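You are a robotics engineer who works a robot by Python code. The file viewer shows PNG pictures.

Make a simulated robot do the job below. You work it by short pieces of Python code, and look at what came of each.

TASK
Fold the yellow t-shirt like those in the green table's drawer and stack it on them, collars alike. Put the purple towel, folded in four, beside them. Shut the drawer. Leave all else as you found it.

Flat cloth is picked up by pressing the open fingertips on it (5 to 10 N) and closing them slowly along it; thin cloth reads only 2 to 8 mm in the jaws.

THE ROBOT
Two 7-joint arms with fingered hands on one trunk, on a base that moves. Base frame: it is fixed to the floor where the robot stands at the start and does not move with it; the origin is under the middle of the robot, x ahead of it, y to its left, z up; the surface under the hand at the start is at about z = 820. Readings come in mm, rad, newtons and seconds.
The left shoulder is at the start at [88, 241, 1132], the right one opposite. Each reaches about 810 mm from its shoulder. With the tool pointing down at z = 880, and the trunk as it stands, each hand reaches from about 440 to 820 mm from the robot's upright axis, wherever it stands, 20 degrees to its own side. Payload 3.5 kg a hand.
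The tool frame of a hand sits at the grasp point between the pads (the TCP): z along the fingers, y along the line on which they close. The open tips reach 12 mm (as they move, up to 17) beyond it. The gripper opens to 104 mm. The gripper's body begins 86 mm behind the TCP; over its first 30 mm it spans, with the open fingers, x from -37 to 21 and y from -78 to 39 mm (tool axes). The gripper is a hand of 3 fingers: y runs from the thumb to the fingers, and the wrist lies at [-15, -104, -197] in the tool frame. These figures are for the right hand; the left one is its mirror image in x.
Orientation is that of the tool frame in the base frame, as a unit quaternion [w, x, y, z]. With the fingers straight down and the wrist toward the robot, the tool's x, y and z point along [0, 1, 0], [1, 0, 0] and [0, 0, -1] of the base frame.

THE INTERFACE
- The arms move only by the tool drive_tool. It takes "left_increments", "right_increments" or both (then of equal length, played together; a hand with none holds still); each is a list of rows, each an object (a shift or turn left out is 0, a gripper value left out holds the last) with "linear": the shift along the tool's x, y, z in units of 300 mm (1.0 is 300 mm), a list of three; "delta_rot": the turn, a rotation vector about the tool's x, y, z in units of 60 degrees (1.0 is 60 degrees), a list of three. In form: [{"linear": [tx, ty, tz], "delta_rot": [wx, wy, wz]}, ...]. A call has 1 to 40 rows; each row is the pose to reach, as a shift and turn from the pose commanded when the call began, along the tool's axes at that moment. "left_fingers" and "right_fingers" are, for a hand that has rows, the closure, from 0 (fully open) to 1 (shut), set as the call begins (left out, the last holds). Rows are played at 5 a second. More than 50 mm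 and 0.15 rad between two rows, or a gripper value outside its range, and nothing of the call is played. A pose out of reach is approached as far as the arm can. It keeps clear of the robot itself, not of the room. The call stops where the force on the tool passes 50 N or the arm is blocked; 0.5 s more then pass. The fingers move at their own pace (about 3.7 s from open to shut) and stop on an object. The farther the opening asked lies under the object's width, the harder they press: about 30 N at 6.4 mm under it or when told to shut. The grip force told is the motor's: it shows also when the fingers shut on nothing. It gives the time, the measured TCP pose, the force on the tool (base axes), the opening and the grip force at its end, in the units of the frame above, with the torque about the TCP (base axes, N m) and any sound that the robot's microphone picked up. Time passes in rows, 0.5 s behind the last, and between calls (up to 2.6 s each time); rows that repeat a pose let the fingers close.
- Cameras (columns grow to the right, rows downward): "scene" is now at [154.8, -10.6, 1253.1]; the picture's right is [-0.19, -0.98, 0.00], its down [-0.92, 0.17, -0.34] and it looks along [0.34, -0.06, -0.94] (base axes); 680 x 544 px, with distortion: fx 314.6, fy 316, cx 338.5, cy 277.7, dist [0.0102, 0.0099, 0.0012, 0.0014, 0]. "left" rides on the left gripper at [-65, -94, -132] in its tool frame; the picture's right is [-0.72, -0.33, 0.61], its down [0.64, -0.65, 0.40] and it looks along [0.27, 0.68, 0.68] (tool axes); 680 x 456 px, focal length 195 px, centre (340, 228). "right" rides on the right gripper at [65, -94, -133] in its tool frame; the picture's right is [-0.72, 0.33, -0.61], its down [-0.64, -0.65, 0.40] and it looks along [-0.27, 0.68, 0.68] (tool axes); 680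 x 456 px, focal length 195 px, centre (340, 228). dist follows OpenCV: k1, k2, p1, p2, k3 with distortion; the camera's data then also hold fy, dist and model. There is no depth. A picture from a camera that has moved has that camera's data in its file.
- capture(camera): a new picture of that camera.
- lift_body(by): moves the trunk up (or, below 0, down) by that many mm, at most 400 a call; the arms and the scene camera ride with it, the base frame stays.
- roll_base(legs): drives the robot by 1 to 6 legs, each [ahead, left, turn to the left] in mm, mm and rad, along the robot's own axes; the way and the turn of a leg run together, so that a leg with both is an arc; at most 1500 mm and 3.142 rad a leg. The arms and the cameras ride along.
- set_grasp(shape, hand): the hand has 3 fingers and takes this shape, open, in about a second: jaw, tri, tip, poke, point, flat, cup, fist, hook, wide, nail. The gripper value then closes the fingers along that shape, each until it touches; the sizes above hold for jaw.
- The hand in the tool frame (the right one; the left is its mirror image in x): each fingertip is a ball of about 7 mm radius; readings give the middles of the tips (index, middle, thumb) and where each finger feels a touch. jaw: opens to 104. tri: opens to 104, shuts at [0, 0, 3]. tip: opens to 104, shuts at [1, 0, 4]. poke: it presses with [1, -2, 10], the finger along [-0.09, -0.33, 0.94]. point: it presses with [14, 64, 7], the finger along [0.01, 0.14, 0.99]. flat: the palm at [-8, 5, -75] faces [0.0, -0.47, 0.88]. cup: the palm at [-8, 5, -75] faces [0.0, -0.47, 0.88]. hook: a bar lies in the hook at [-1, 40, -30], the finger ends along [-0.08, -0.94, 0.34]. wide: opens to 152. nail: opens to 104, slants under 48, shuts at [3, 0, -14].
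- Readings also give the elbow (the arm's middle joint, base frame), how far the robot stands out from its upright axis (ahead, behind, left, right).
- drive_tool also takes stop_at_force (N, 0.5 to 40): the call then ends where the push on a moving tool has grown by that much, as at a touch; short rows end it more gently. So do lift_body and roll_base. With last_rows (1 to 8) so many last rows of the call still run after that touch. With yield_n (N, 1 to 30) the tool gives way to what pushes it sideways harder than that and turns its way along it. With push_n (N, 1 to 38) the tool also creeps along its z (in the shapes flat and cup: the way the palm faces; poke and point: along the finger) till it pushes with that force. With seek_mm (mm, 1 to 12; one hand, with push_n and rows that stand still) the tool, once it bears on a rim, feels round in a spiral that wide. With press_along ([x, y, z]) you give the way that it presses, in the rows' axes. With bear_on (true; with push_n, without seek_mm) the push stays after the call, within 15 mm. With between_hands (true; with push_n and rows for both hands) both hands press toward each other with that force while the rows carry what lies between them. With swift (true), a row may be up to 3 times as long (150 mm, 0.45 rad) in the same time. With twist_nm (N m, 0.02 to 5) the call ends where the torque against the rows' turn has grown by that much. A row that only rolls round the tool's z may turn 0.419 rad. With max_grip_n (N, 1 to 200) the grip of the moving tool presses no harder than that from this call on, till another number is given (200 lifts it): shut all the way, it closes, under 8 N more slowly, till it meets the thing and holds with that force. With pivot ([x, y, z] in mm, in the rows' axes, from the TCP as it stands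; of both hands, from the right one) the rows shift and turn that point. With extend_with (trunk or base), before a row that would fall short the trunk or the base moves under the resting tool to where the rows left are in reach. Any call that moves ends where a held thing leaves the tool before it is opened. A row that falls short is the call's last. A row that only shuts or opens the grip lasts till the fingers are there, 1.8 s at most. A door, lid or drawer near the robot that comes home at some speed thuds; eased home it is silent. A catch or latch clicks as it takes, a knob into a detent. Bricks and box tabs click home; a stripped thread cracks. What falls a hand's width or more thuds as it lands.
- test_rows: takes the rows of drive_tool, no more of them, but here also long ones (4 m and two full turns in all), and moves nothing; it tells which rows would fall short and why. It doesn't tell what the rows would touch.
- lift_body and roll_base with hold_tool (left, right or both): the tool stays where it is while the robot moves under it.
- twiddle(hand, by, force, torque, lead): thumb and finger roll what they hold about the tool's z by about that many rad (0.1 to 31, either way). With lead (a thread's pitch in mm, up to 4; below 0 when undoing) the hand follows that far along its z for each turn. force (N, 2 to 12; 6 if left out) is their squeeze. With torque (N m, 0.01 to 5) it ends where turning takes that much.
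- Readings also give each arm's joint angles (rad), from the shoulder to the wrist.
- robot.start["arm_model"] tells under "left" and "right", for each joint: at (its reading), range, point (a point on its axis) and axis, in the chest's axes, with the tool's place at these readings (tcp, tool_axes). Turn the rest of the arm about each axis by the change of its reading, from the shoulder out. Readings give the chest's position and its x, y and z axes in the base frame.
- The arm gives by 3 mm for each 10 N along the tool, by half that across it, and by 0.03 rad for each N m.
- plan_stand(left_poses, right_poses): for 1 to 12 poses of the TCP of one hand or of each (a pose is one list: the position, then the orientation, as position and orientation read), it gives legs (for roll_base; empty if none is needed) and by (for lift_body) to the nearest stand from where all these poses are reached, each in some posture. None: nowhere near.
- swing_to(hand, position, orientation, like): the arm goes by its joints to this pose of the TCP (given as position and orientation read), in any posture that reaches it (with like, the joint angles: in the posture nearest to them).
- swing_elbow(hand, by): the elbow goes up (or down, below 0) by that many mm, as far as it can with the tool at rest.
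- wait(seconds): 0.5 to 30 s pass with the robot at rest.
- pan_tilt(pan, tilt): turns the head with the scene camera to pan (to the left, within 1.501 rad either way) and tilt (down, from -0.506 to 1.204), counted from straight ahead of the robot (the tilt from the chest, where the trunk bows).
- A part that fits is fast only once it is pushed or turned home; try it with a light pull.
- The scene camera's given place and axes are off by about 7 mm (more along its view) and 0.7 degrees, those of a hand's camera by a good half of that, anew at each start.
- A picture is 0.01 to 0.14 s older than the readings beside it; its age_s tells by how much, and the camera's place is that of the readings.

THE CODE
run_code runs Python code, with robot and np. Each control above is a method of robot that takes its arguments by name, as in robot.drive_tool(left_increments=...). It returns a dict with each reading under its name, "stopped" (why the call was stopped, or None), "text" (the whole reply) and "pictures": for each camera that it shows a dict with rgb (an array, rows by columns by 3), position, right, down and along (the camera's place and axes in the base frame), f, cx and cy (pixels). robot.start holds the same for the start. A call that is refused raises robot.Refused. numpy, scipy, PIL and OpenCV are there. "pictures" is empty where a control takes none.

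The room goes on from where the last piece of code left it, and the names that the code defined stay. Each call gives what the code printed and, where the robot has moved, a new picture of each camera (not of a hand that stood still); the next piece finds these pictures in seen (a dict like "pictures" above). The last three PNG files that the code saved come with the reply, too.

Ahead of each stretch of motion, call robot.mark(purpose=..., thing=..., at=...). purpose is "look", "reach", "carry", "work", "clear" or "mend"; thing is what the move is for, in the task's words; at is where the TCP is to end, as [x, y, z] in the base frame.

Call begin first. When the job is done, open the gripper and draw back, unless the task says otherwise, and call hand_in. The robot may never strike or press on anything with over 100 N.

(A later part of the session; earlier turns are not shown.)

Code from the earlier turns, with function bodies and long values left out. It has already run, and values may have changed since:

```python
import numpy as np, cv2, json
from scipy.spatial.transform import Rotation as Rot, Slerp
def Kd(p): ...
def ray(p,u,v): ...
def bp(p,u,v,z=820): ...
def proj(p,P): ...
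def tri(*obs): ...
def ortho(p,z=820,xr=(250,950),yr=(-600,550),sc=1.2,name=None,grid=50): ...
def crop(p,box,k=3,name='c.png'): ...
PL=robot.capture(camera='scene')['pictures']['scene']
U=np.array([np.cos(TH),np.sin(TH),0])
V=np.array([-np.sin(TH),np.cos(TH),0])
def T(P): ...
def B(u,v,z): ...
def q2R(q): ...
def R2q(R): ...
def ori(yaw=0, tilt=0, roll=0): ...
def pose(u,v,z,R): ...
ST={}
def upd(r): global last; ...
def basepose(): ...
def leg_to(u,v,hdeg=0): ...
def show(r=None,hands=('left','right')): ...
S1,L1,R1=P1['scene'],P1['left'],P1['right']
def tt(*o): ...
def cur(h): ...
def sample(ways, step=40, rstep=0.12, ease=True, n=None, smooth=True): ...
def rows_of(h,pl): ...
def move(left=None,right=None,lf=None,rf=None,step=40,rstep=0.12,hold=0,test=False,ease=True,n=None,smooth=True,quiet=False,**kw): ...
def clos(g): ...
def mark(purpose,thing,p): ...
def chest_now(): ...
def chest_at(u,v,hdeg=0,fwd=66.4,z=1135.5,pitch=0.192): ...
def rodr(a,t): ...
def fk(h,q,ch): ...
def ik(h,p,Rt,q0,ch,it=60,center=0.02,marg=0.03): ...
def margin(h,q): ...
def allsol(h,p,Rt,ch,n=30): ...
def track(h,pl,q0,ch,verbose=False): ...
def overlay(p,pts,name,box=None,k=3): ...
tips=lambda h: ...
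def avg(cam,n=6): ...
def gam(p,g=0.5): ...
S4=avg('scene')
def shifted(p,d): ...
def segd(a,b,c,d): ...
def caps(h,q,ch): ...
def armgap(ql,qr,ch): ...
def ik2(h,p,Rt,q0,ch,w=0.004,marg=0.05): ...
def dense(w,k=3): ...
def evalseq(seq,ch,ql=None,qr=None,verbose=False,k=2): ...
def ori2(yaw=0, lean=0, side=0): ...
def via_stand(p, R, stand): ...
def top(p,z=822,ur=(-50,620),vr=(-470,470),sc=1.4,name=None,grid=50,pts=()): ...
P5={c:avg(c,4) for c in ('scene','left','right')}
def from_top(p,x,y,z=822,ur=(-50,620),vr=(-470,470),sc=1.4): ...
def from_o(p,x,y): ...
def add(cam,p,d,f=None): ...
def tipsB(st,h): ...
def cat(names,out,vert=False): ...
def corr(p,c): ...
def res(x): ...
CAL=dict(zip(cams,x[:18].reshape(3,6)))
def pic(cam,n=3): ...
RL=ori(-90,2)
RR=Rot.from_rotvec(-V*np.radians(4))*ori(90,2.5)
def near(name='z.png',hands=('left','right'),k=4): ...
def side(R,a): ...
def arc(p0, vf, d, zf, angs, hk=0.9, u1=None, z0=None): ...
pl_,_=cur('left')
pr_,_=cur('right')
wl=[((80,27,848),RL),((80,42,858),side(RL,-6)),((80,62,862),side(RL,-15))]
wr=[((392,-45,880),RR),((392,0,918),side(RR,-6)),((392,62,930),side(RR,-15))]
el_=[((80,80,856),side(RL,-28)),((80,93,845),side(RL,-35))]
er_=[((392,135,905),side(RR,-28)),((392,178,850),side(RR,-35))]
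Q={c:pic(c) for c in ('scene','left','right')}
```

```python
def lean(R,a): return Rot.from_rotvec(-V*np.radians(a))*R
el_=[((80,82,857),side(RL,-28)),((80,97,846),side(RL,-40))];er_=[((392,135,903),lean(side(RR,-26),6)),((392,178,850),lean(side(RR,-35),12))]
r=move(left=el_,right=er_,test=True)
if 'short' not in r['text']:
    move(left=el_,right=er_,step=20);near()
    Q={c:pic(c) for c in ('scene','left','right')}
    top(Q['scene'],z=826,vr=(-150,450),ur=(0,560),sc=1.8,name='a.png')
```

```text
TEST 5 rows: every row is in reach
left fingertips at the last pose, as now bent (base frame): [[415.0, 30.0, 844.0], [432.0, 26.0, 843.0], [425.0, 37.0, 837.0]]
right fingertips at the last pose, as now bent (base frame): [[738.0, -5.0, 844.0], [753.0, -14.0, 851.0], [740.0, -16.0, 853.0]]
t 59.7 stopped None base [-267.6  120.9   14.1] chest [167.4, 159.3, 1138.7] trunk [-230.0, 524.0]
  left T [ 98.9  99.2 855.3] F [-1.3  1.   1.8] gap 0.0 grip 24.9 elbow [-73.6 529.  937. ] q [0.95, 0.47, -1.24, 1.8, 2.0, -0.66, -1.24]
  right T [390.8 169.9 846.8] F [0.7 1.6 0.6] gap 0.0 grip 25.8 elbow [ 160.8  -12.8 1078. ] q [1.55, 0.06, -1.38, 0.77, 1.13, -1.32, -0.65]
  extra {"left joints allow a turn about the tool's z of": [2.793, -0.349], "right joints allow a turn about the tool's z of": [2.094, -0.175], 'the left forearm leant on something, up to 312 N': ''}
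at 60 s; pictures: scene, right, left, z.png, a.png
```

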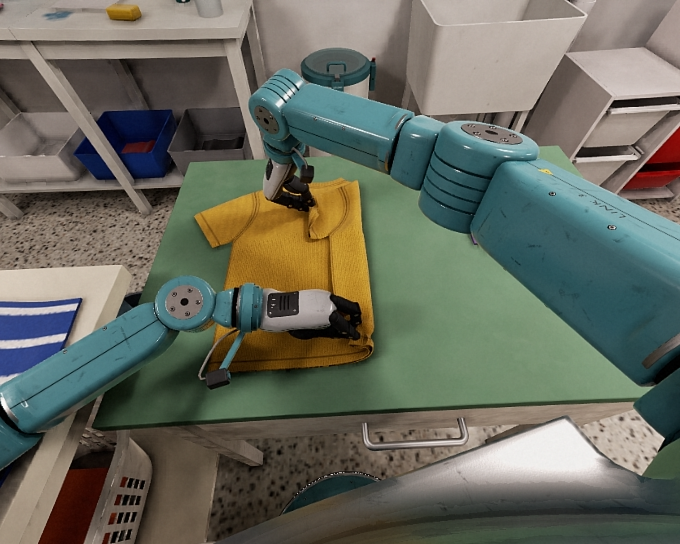

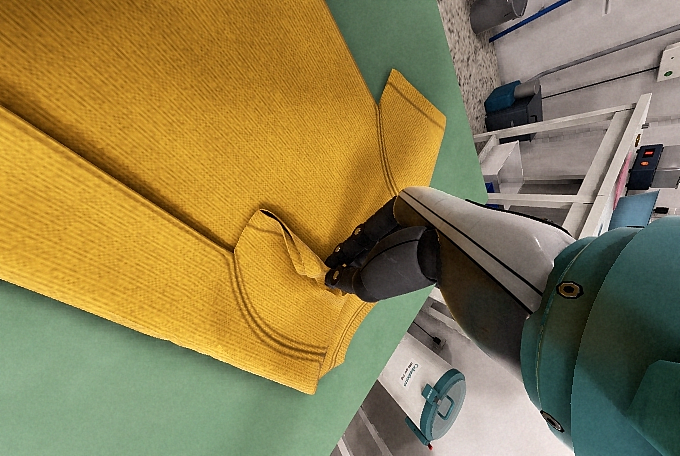

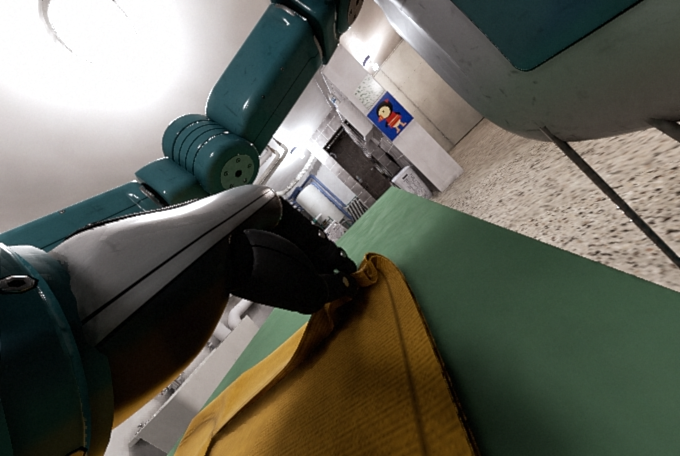

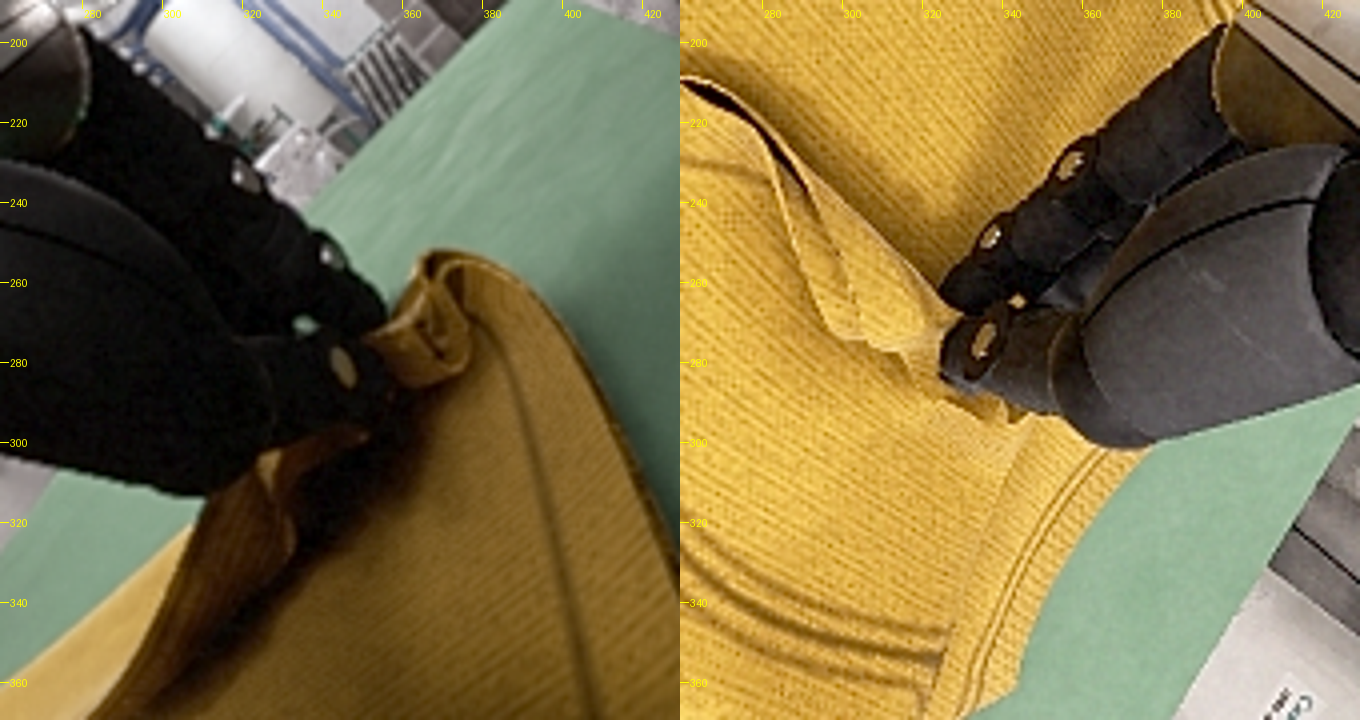

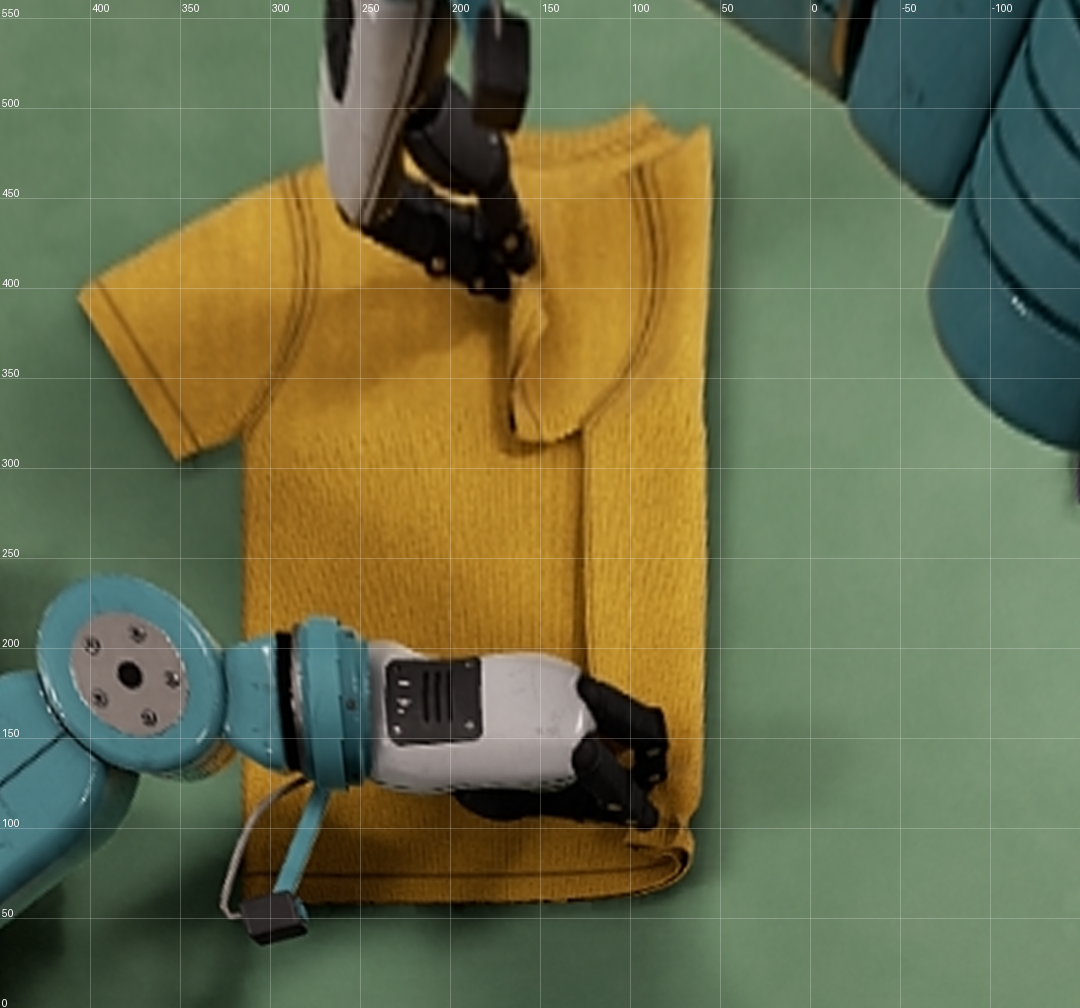

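```python
print(last['text'][-500:])
mark("mend","left forearm off the white table",(80,97,846))
upd(robot.swing_elbow(hand='left',by=90));show()
```

```text
bow: [458.0, -100.0, 1078.0]
left joints allow a turn about the tool's z of: [2.793, -0.349]
right joints allow a turn about the tool's z of: [2.094, -0.175]
the left forearm leant on something, up to 312 N
trunk travel left (down, up): [-230.0, 524.0]
robot x, y, heading: [108.1, 181.1, -0.128]
stands out: [680.0, 240.0, 410.0, 310.0]
chest position: [167.4, 159.3, 1138.7]
chest axes: [[0.9751, -0.1243, -0.1837], [0.1284, 0.9917, 0.0108], [0.1808, -0.0341, 0.9829]]
head pan, tilt: [-0.3, 0.949]
t 61.4 stopped None base [-272.8  116.2   14.1] chest [173.6, 169.4, 1135.9] trunk [-230.0, 524.0]
  left T [ 79.6  97.4 847.6] F [-0.3  1.3  2.2] gap 0.0 grip 24.3 elbow [ -24.1  545.3 1013. ] q [1.35, 0.48, -1.78, 1.83, 2.85, -0.36, -1.85]
  right T [392.1 178.4 853.2] F [0.  1.1 0.3] gap 0.0 grip 24.8 elbow [ 162.5  -14.3 1080. ] q [1.57, 0.07, -1.38, 0.8, 1.13, -1.35, -0.64]
  extra {'the left forearm leant on something, up to 315 N': ''}
at 62 s; pictures: scene, right, left
```

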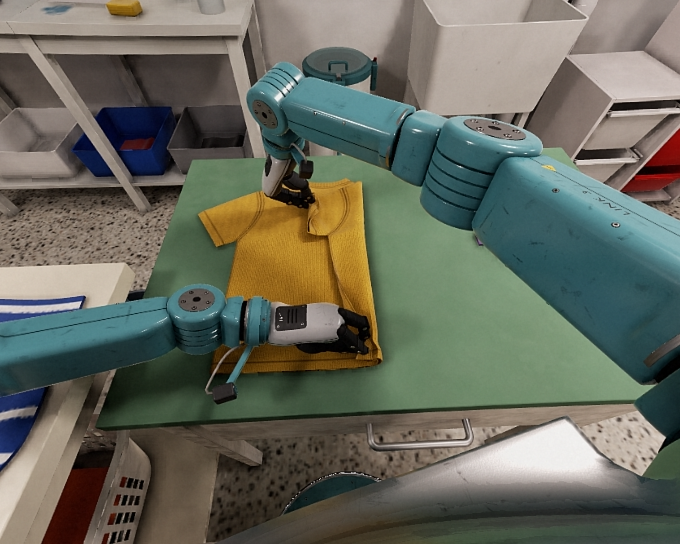

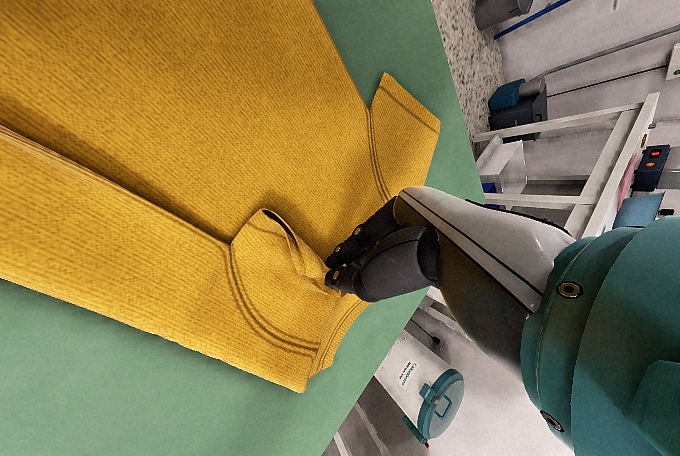

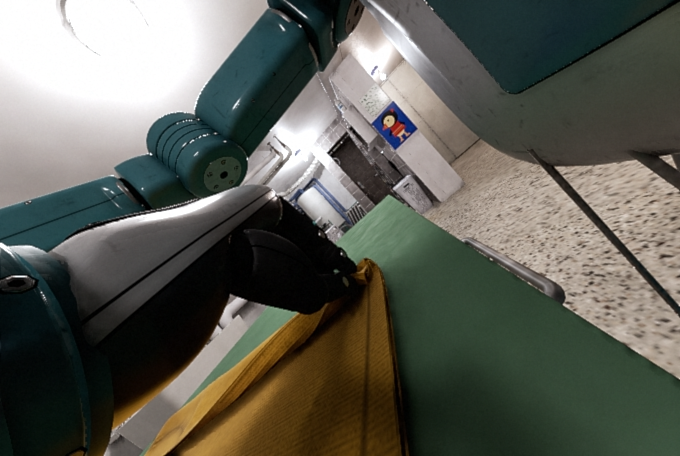

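```python
Q={c:pic(c) for c in ('scene','left','right')}
S1c=corr(S1,CAL['scene']);P5c={c:corr(P5[c],CAL[c]) for c in P5}
tt((S1c,124,161),(Q['scene'],128,264),(P5c['right'],345,82))
for z in (870,890): print(z,[T(bp(S1c,*uv,z)) for uv in [(124,161),(0,298),(93,168)]],[T(bp(Q['scene'],*uv,z)) for uv in [(128,264),(84,297)]],[T(bp(corr(PL,CAL['scene']),*uv,z)) for uv in [(400,258),(570,284),(74,190)]])
crop(Q['scene'],(0,230,160,500),3,'a.png');crop(S4,(0,140,140,310),4,'b.png');cat(['a.png','b.png'],'c.png')
top(Q['scene'],z=826,vr=(-150,450),ur=(0,560),sc=1.8,name='d.png');near()
```

```text
[234.5 468.1 864.6] [9.2, 4.0, 12.4]
870 [array([243.6, 473. , 870. ]), array([-198.4,  477.5,  870. ]), array([208.7, 533.9, 870. ])] [array([232.6, 468.9, 870. ]), array([171.3, 513.6, 870. ])] [array([-224. ,  449.1,  870. ]), array([ 64.8, 461.2, 870. ]), array([-979.7,  475.3,  870. ])]
890 [array([206.9, 446.7, 890. ]), array([-214. ,  450.9,  890. ]), array([173.7, 504.6, 890. ])] [array([216.2, 452.8, 890. ]), array([157.9, 495.3, 890. ])] [array([-224.2,  428.7,  890. ]), array([ 50.8, 440.1, 890. ]), array([-943.8,  453.5,  890. ])]
at 62 s; pictures: c.png, d.png, z.png
```

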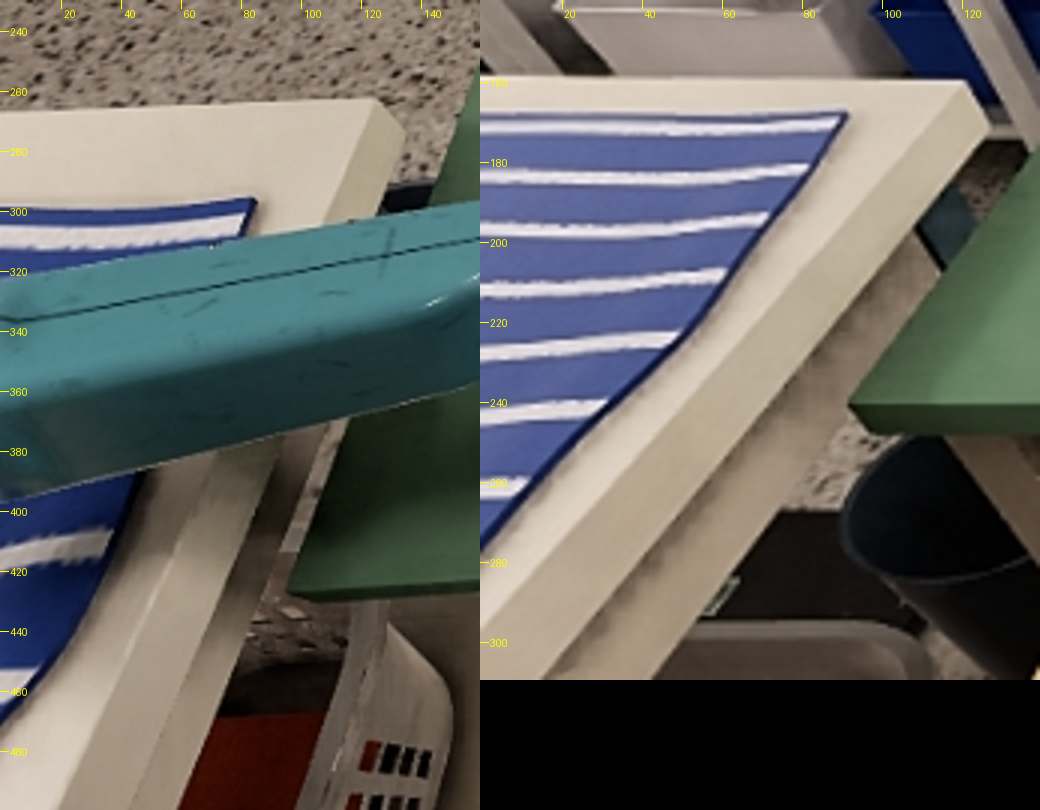

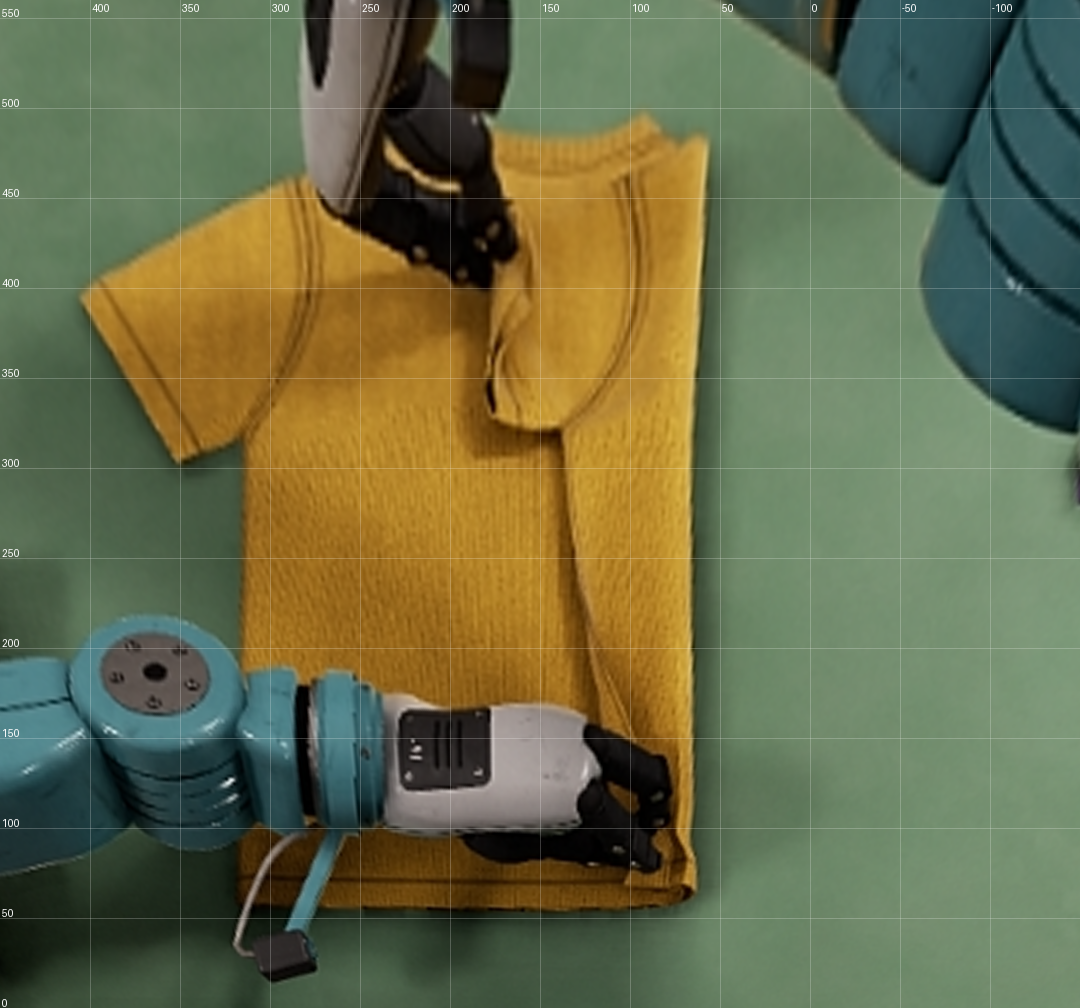

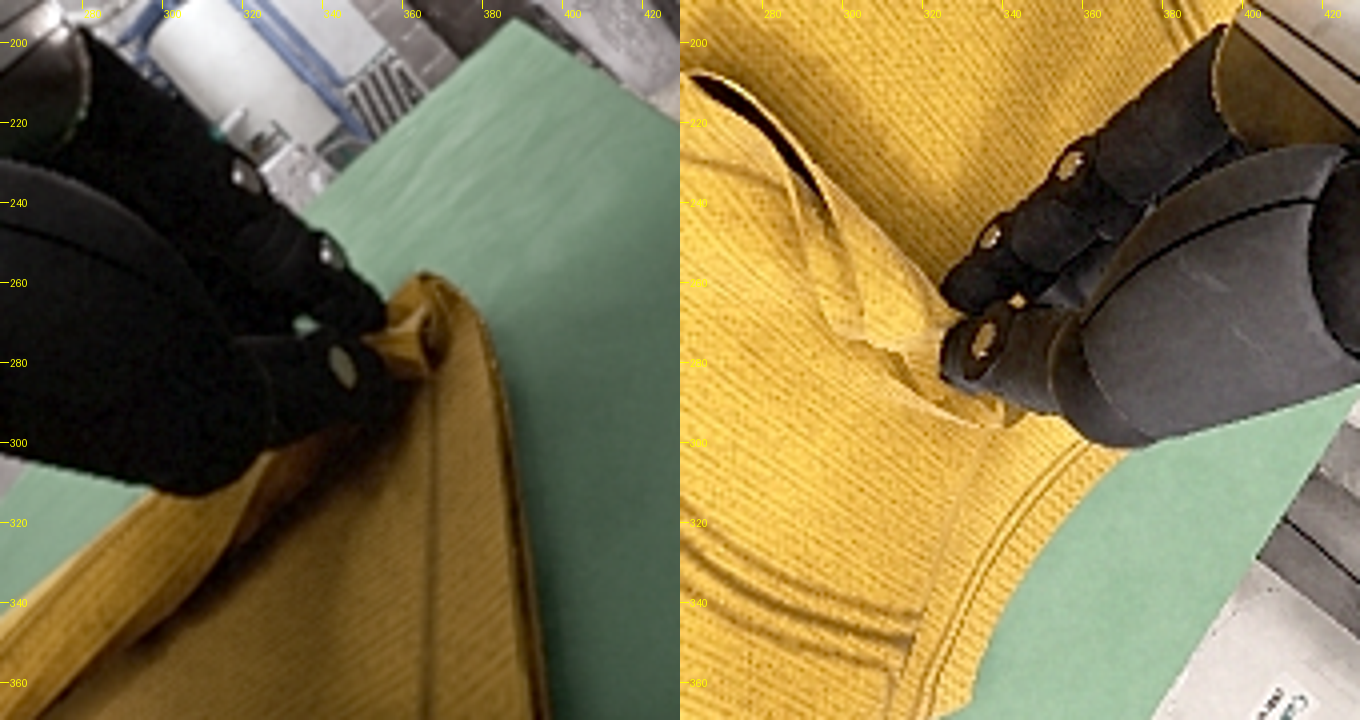

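```python
DRAWER_OUT=0.
def boxd(P,lo,hi): return np.linalg.norm(np.maximum(np.maximum(np.array(lo)-P,P-np.array(hi)),0),axis=-1)
def room_clear(h,q,ch):
    x,R,pts,_=fk(h,q,ch);sg=1 if h=='right' else -1;t=np.linspace(0,1,8)[:,None]
    parts={'upper':(pts[1],pts[3],62),'fore':(pts[3],pts[5],55),'wrist':(pts[5],x+R@[0,-55,-140],45),'cam':(x+R@[65*sg,-94,-133],x+R@[20*sg,-80,-160],24)}
    boxes={'white':([-1100,445,780],[240,1250,900]),'pile':([-1000,470,780],[-520,900,1030]),'green':([-3,-455,795],[595,460,821])}
    if DRAWER_OUT>0:
        d=DRAWER_OUT
        boxes.update(front=([-d-2,-332,632],[-d+18,332,797]),sideL=([-d,298,640],[0,315,790]),sideR=([-d,-315,640],[0,-298,790]))
    best=(1e9,'')
    for n,(a,b,r) in parts.items():
        P=T(a+(b-a)*t)
        for bn,(lo,hi) in boxes.items():
            d=boxd(P,lo,hi).min()-r
            if d<best[0]:best=(d,n+'/'+bn)
    return best
def predict(h,pl,q0=None,ch=None):
    ch=ch or chest_now();q=np.array(ST[h+'_joint angles'] if q0 is None else q0);best=(1e9,'');err=0;els=[]
    for p,R in pl:
        q,e,er,el=ik2(h,p,R,q,ch,w=0.01,marg=0.01);c=room_clear(h,q,ch);err=max(err,e);els.append(el)
        if c[0]<best[0]:best=c
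    return best,err,q,np.array(els)
print('replay',predict('left',dense([((80,62,862),side(RL,-15))]+el_,3),q0=[1.33,0.26,-1.5,1.89,1.43,-0.74,-0.33]))
_move=move
def move(left=None,right=None,minclear=25,**kw):
    ways={h:w for h,w in (('left',left),('right',right)) if w is not None}
    pl=sample(ways,kw.get('step',40),kw.get('rstep',0.12),kw.get('ease',True),kw.get('n'),kw.get('smooth',True))
    for h in pl:
        best,err,q,els=predict(h,pl[h])
        if kw.get('test') or best[0]<minclear+20: print('  predict',h,'clear %.0f %s'%best,'err %.0f'%err,'q',np.round(q,2).tolist(),'elbow',els[-1])
        if best[0]<minclear and not kw.get('test'): raise RuntimeError('arm too near the furniture: %s %.0f %s'%(h,*best))
    if not kw.get('test') and max(len(v) for v in pl.values())>1 and not kw.get('push_n') and not kw.get('extend_with'):
        t=robot.test_rows(**{h+'_increments':rows_of(h,pl[h]) for h in pl})
        if 'short' in t['text'] and not kw.pop('force',False): raise RuntimeError(t['text'][:400])
    kw.pop('force',None)
    r=_move(left=left,right=right,**kw)
    if not kw.get('test') and ('leant' in r['text']): raise RuntimeError('arm contact: '+r['text'][-400:])
    return r
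wl=[((80,125,850),side(RL,-36)),((80,150,880),side(RL,-25)),((90,170,930),side(RL,-10))]
wr=[((392,215,853),lean(side(RR,-33),12)),((385,240,880),lean(side(RR,-25),10)),((360,235,930),lean(side(RR,-10),8))]
move(left=wl,right=wr,test=True);
```

```text
replay ((np.float64(-62.0), 'upper/white'), 0.01524526868918369, array([ 0.7,  0.4, -1. ,  1.8,  1.8, -0.8, -1.1]), array([[   6.5,  484.3, 1000. ],
       [ -10. ,  496. ,  981.8],
       [ -27.5,  505.1,  964.6],
       [ -46.3,  511. ,  947.3],
       [ -65.3,  511.4,  929.3],
       [ -85.6,  507.4,  910.8],
       [-106.3,  498.6,  892.6]]))
  predict left clear -2 fore/white err 0 q [1.4, 0.51, -1.27, 2.04, 1.66, -1.02, -0.43] elbow [ -19.5  556.5 1041.3]
  predict right clear 130 wrist/green err 0 q [1.66, 0.27, -1.35, 1.12, 1.48, -1.16, -0.57] elbow [ 176.5  -73.2 1107.2]
TEST 6 rows: every row is in reach
left fingertips at the last pose, as now bent (base frame): [[452.0, 95.0, 925.0], [470.0, 91.0, 925.0], [463.0, 104.0, 923.0]]
right fingertips at the last pose, as now bent (base frame): [[730.0, 62.0, 922.0], [745.0, 51.0, 926.0], [732.0, 49.0, 926.0]]
at 62 s; pictures: scene
```

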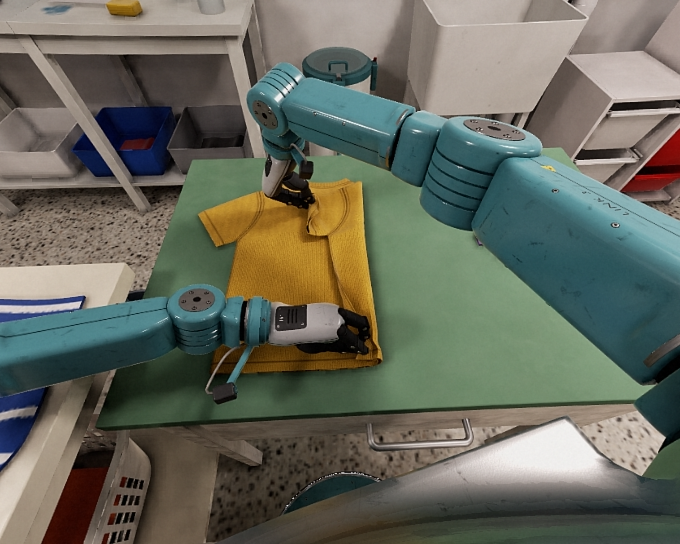

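```python
print(room_clear('left',ST['left_joint angles'],chest_now()))
wl=[((80,118,858),side(RL,-24)),((82,135,885),side(RL,-10)),((90,140,935),side(RL,0))]
print(predict('left',sample({'left':wl},step=20)['left']))
```

```text
(np.float64(16.95165592094331), 'fore/white')
((np.float64(6.564196159470313), 'fore/white'), 0.021982391405882568, array([ 1.6,  0.3, -1.4,  2. ,  1.6, -1.1, -0.2]), array([[ -46.7,  545.3,  978.4],
       [ -41. ,  547.1,  988.2],
       [ -31.9,  546.3, 1000.8],
       [ -20.9,  543.4, 1015.8],
       [  -7. ,  535.4, 1032.8],
       [   3.6,  527.8, 1047.3],
       [  15.2,  518.3, 1067.3],
       [  20.5,  513.2, 1077.9]]))
at 62 s; pictures: none, as the robot has not moved
```

```python
chc=(np.array([167.4,159.3,1138.7]),np.array([[0.9751,-0.1243,-0.1837],[0.1284,0.9917,0.0108],[0.1808,-0.0341,0.9829]]).T)
qc=[0.95,0.47,-1.24,1.8,2.0,-0.66,-1.24]
print(room_clear('left',qc,chc),T(fk('left',qc,chc)[2][[3,5]]))
print(T(fk('left',ST['left_joint angles'],chest_now())[2][[3,5]]))
```

```text
(np.float64(-19.493945332693897), 'upper/white') [[-76.3 520.5 942.5]
 [106.4 308.5 939.1]]
[[ -23.9  545.4 1013.2]
 [  93.6  307.3  924.5]]
at 62 s; pictures: none, as the robot has not moved
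```

```python
wl=[((80,100,847),side(RL,-24)),((80,125,852),side(RL,-16)),((84,142,885),side(RL,-8)),((90,145,935),side(RL,0))]
wr=[((392,182,850),lean(side(RR,-33),12)),((392,218,850),lean(side(RR,-30),12)),((388,238,882),lean(side(RR,-22),10)),((365,235,935),lean(side(RR,-10),8))]
mark("clear","yellow t-shirt, right side",(365,235,935))
move(left=wl,right=wr,lf=clos(26),rf=clos(28),step=16,rstep=0.07,minclear=10)
Q={c:pic(c) for c in ('scene','left','right')}
top(Q['scene'],z=826,vr=(-50,450),ur=(0,560),sc=1.4,name='a.png');top(Q['right'],z=826,vr=(-50,450),ur=(0,560),sc=1.4,name='b.png');cat(['a.png','b.png'],'c.png')
```

```text
predict left clear -2 fore/white err 0 q [1.53, 0.35, -1.34, 1.98, 1.58, -1.13, -0.24] elbow [  17.4  515.5 1069.7]
Traceback (most recent call last):
  File "code44", line 5, in <module>
    move(left=wl,right=wr,lf=clos(26),rf=clos(28),step=16,rstep=0.07,minclear=10)
    ~~~~^^^^^^^^^^^^^^^^^^^^^^^^^^^^^^^^^^^^^^^^^^^^^^^^^^^^^^^^^^^^^^^^^^^^^^^^^
  File "code41", line 32, in move
    if best[0]<minclear and not kw.get('test'): raise RuntimeError('arm too near the furniture: %s %.0f %s'%(h,*best))
                                                ^^^^^^^^^^^^^^^^^^^^^^^^^^^^^^^^^^^^^^^^^^^^^^^^^^^^^^^^^^^^^^^^^^^^^^
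RuntimeError: arm too near the furniture: left -2 fore/white
at 62 s; pictures: none, as the robot has not moved
```

```python
mark("clear","yellow t-shirt, right side",(365,235,935))
move(left=[((80,100,848),side(RL,-23.5))],right=[((392,182,850),lean(side(RR,-33),12))],n=2,ease=False,lf=clos(26),rf=clos(28),minclear=10)
move(left=wl[1:],right=wr[1:],step=18,rstep=0.07,minclear=10)
Q={c:pic(c) for c in ('scene','left','right')}
top(Q['scene'],z=826,vr=(-50,450),ur=(0,560),sc=1.4,name='a.png');top(Q['right'],z=826,vr=(-50,450),ur=(0,560),sc=1.4,name='b.png');cat(['a.png','b.png'],'c.png')
```

```text
t 63.7 stopped None base [-272.9  116.2   14.1] chest [173.8, 169.3, 1135.3] trunk [-230.0, 524.0]
  left T [ 79.4  99.8 845.2] F [-0.4  0.9  1.7] gap 27.9 grip 0.1 elbow [  21.6  519.2 1102. ] q [1.71, 0.35, -2.04, 1.91, 2.66, -0.18, -1.4]
  right T [392.  181.6 846.7] F [0.4 1.8 0.7] gap 28.5 grip 0.0 elbow [ 163.   -18.4 1075. ] q [1.56, 0.08, -1.36, 0.8, 1.14, -1.32, -0.66]
  extra {"left joints allow a turn about the tool's z of": [2.967, -0.873], "right joints allow a turn about the tool's z of": [2.094, -0.175]}
t 66.7 stopped None base [-272.9  116.2   14.1] chest [173.7, 169.3, 1135.4] trunk [-230.0, 524.0]
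  left T [ 89.9 144.5 936.1] F [-0.4  1.1 -0.4] gap 27.9 grip 0.0 elbow [   6.4  478.8 1269. ] q [2.29, 0.22, -2.13, 1.99, 2.41, -0.39, -0.69]
  right T [364.7 234.4 936.1] F [ 0.2  1.2 -0.1] gap 28.5 grip 0.1 elbow [ 173.7  -64.7 1089. ] q [1.58, 0.23, -1.17, 1.1, 1.35, -1.26, -0.61]
  extra {"left joints allow a turn about the tool's z of": [2.967, -0.873], "right joints allow a turn about the tool's z of": [2.443, -0.524]}
at 67 s; pictures: scene, right, left, c.png
```

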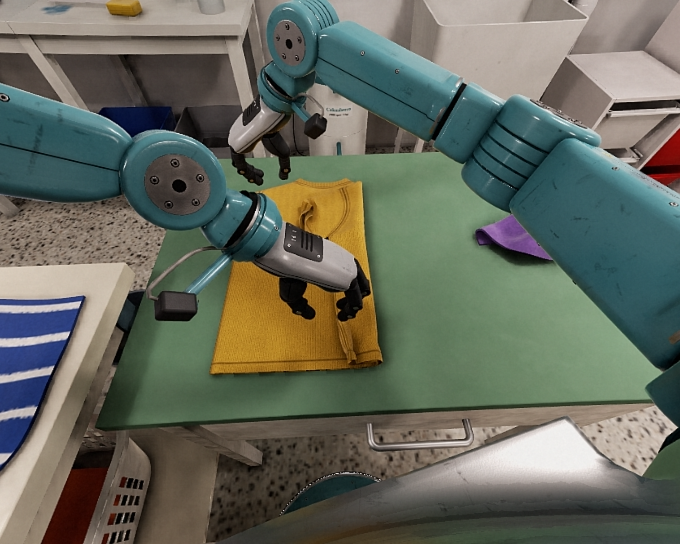

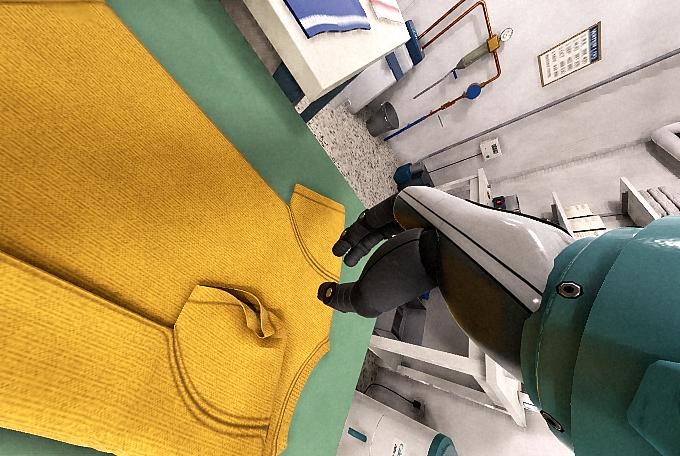

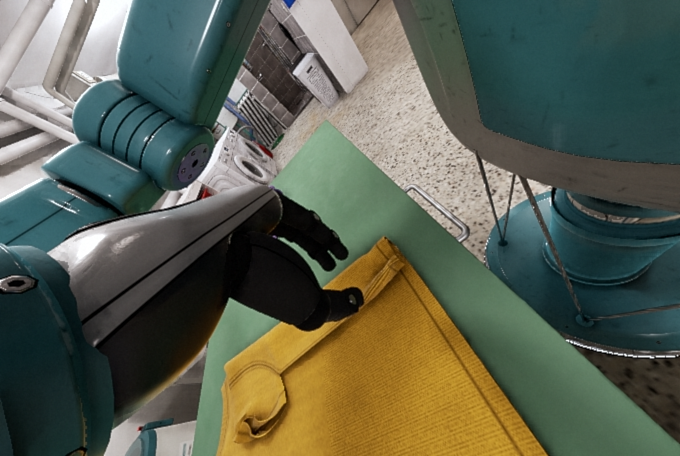

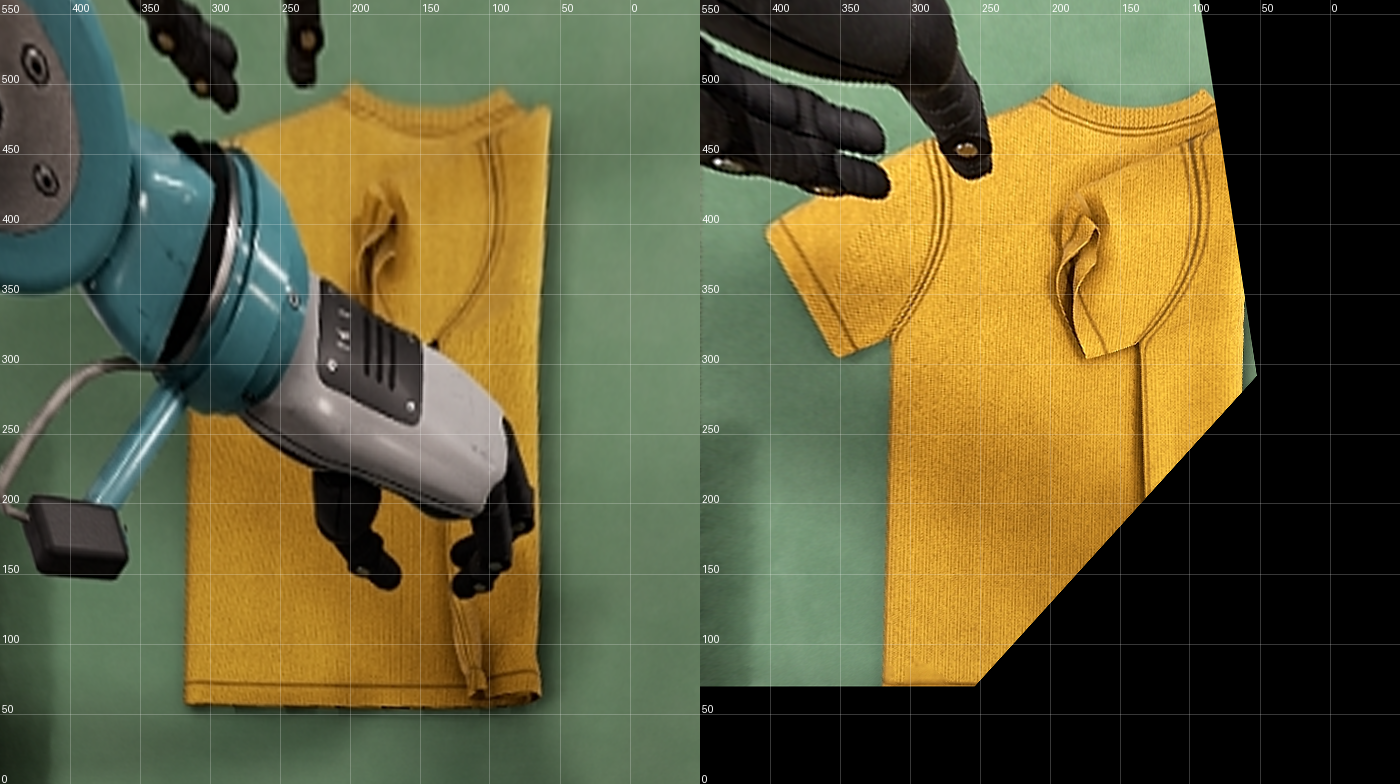

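```python
crop(Q['right'],(160,265,310,365),5,'a.png');crop(Q['left'],(215,370,315,455),6,'b.png');cat(['a.png','b.png'],'c.png')
crop(gam(Q['left'],.8),(340,225,440,320),7,'a.png');crop(gam(Q['scene'],.8),(320,300,400,380),8,'b.png');cat(['a.png','b.png'],'d.png')
```

```text
at 67 s; pictures: c.png, d.png
```

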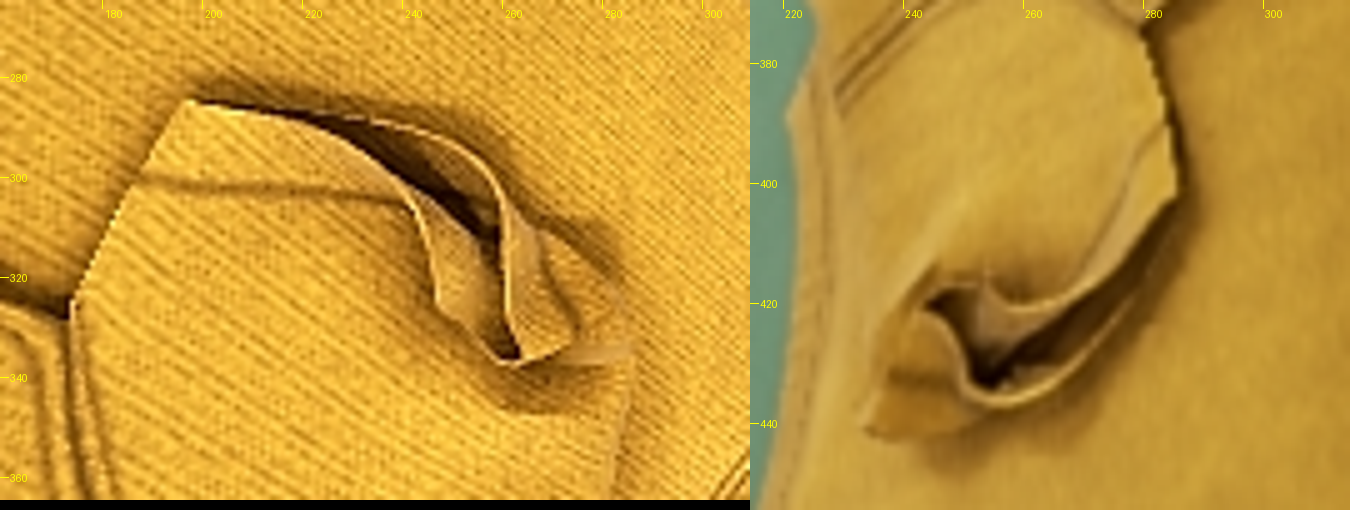

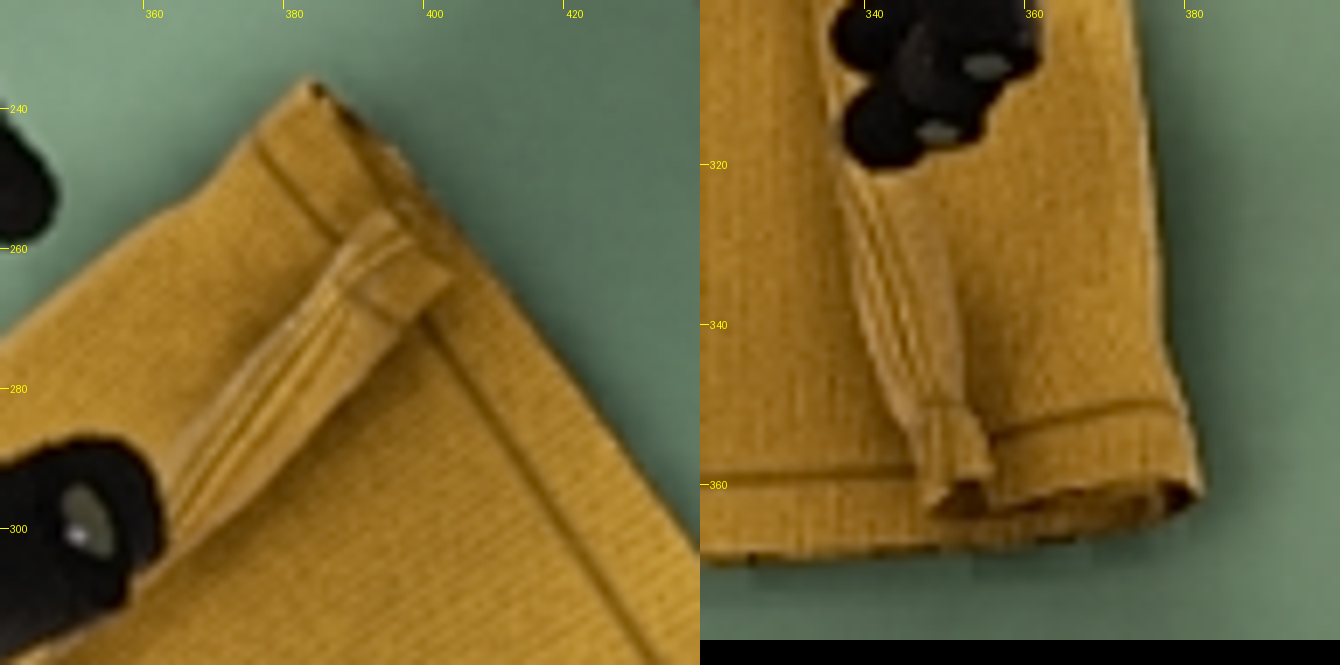

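```python
RRs=lean(RR,4)
wl0=[((76,75,885),RL),((74,64,846),RL)];wr0=[((385,140,890),RRs),((390,122,846),RRs)]
wl1=[((74,80,841),RL),((74,165,839),RL),((80,180,870),RL)];wr1=[((390,138,841),RRs),((390,232,839),RRs),((380,245,870),RRs)]
move(left=wl0+wl1,right=wr0+wr1,test=True,step=20)
mark("work","yellow t-shirt, smoothing the folded edge",(390,232,839))
move(left=wl0+wl1,right=wr0+wr1,step=20)
Q={c:pic(c) for c in ('scene','left','right')}
top(Q['scene'],z=826,vr=(-50,450),ur=(0,560),sc=1.4,name='a.png');top(Q['right'],z=826,vr=(-50,450),ur=(0,560),sc=1.4,name='b.png');cat(['a.png','b.png'],'c.png')
```

```text
predict left clear 44 upper/white err 0 q [1.35, 0.47, -1.36, 2.04, 1.47, -1.1, -0.35] elbow [ -17.2  544.7 1024.5]
  predict right clear 109 wrist/green err 0 q [1.46, 0.22, -1.16, 0.91, 1.52, -1.06, -0.85] elbow [ 166.3  -61.7 1053.4]
TEST 17 rows: every row is in reach
left fingertips at the last pose, as now bent (base frame): [[440.0, 93.0, 867.0], [456.0, 87.0, 867.0], [461.0, 129.0, 867.0]]
right fingertips at the last pose, as now bent (base frame): [[759.0, 82.0, 866.0], [774.0, 76.0, 868.0], [749.0, 40.0, 866.0]]
  predict left clear 44 upper/white err 0 q [1.35, 0.47, -1.36, 2.04, 1.47, -1.1, -0.35] elbow [ -17.2  544.7 1024.5]
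t 70.6 stopped None base [-272.9  116.2   14.1] chest [173.4, 169.2, 1136.2] trunk [-230.0, 524.0]
  left T [ 79.6 180.6 870.4] F [-0.  -0.2  0.1] gap 27.9 grip 0.1 elbow [  10.4  534.1 1173. ] q [1.95, 0.41, -2.01, 2.04, 1.85, -0.52, -0.42]
  right T [379.9 245.5 869.4] F [-0.2 -0.1  0.2] gap 28.5 grip 0.1 elbow [ 164.1  -56.6 1048. ] q [1.43, 0.2, -1.08, 0.89, 1.46, -1.09, -0.87]
  extra {"left joints allow a turn about the tool's z of": [2.967, 0.0], "right joints allow a turn about the tool's z of": [2.443, -0.175]}
at 71 s; pictures: scene, right, left, c.png
```

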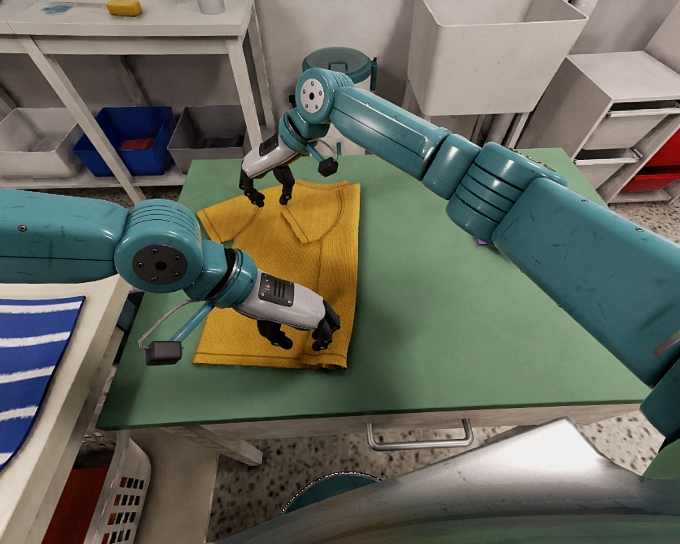

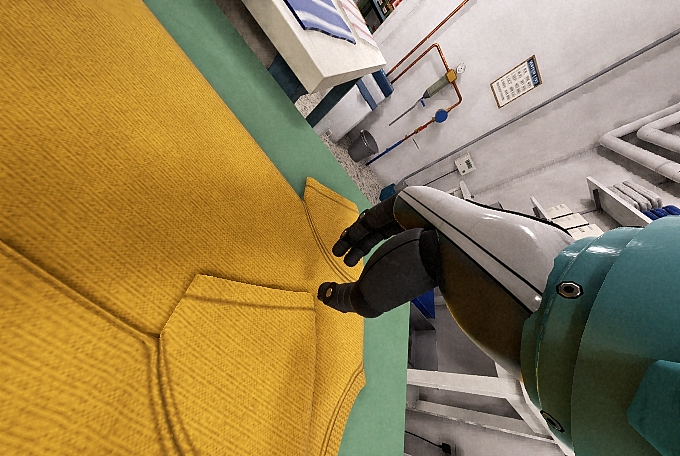

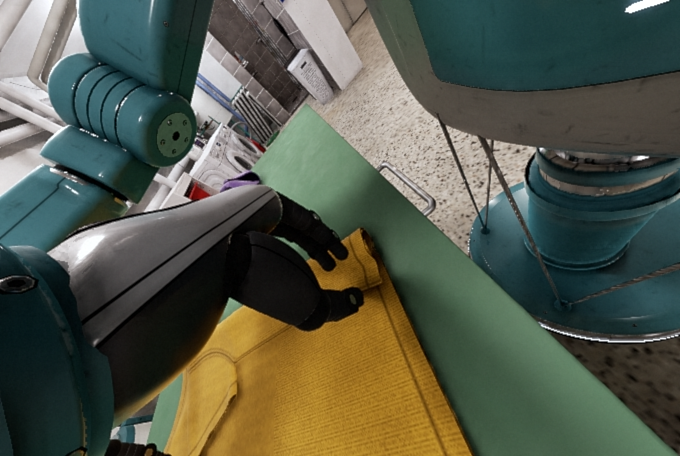

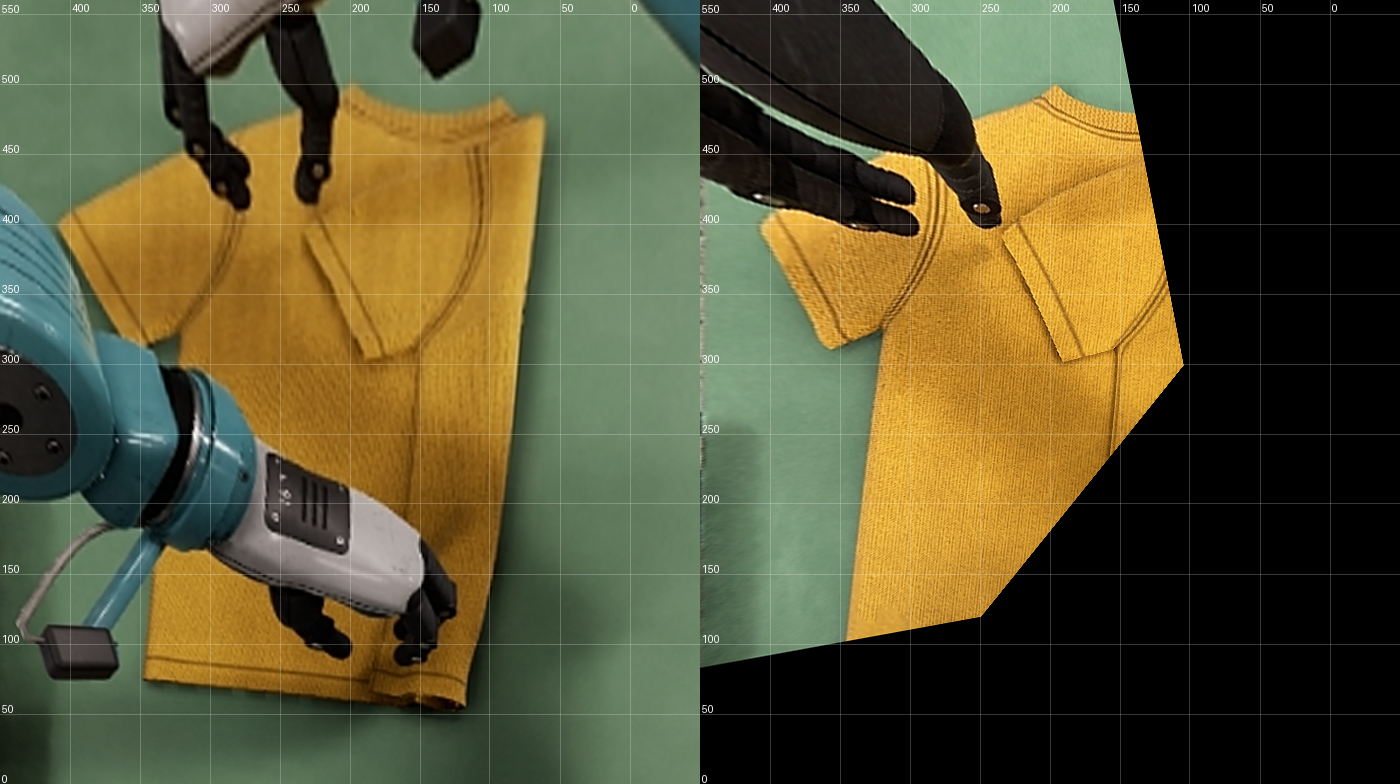

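```python
crop(gam(Q['left'],.8),(320,215,420,310),7,'a.png');crop(gam(Q['scene'],.8),(285,300,365,380),8,'b.png');cat(['a.png','b.png'],'d.png')
top(Q['left'],z=826,vr=(0,400),ur=(0,560),sc=1.6,name='e.png')
```

```text
at 71 s; pictures: d.png, e.png
```

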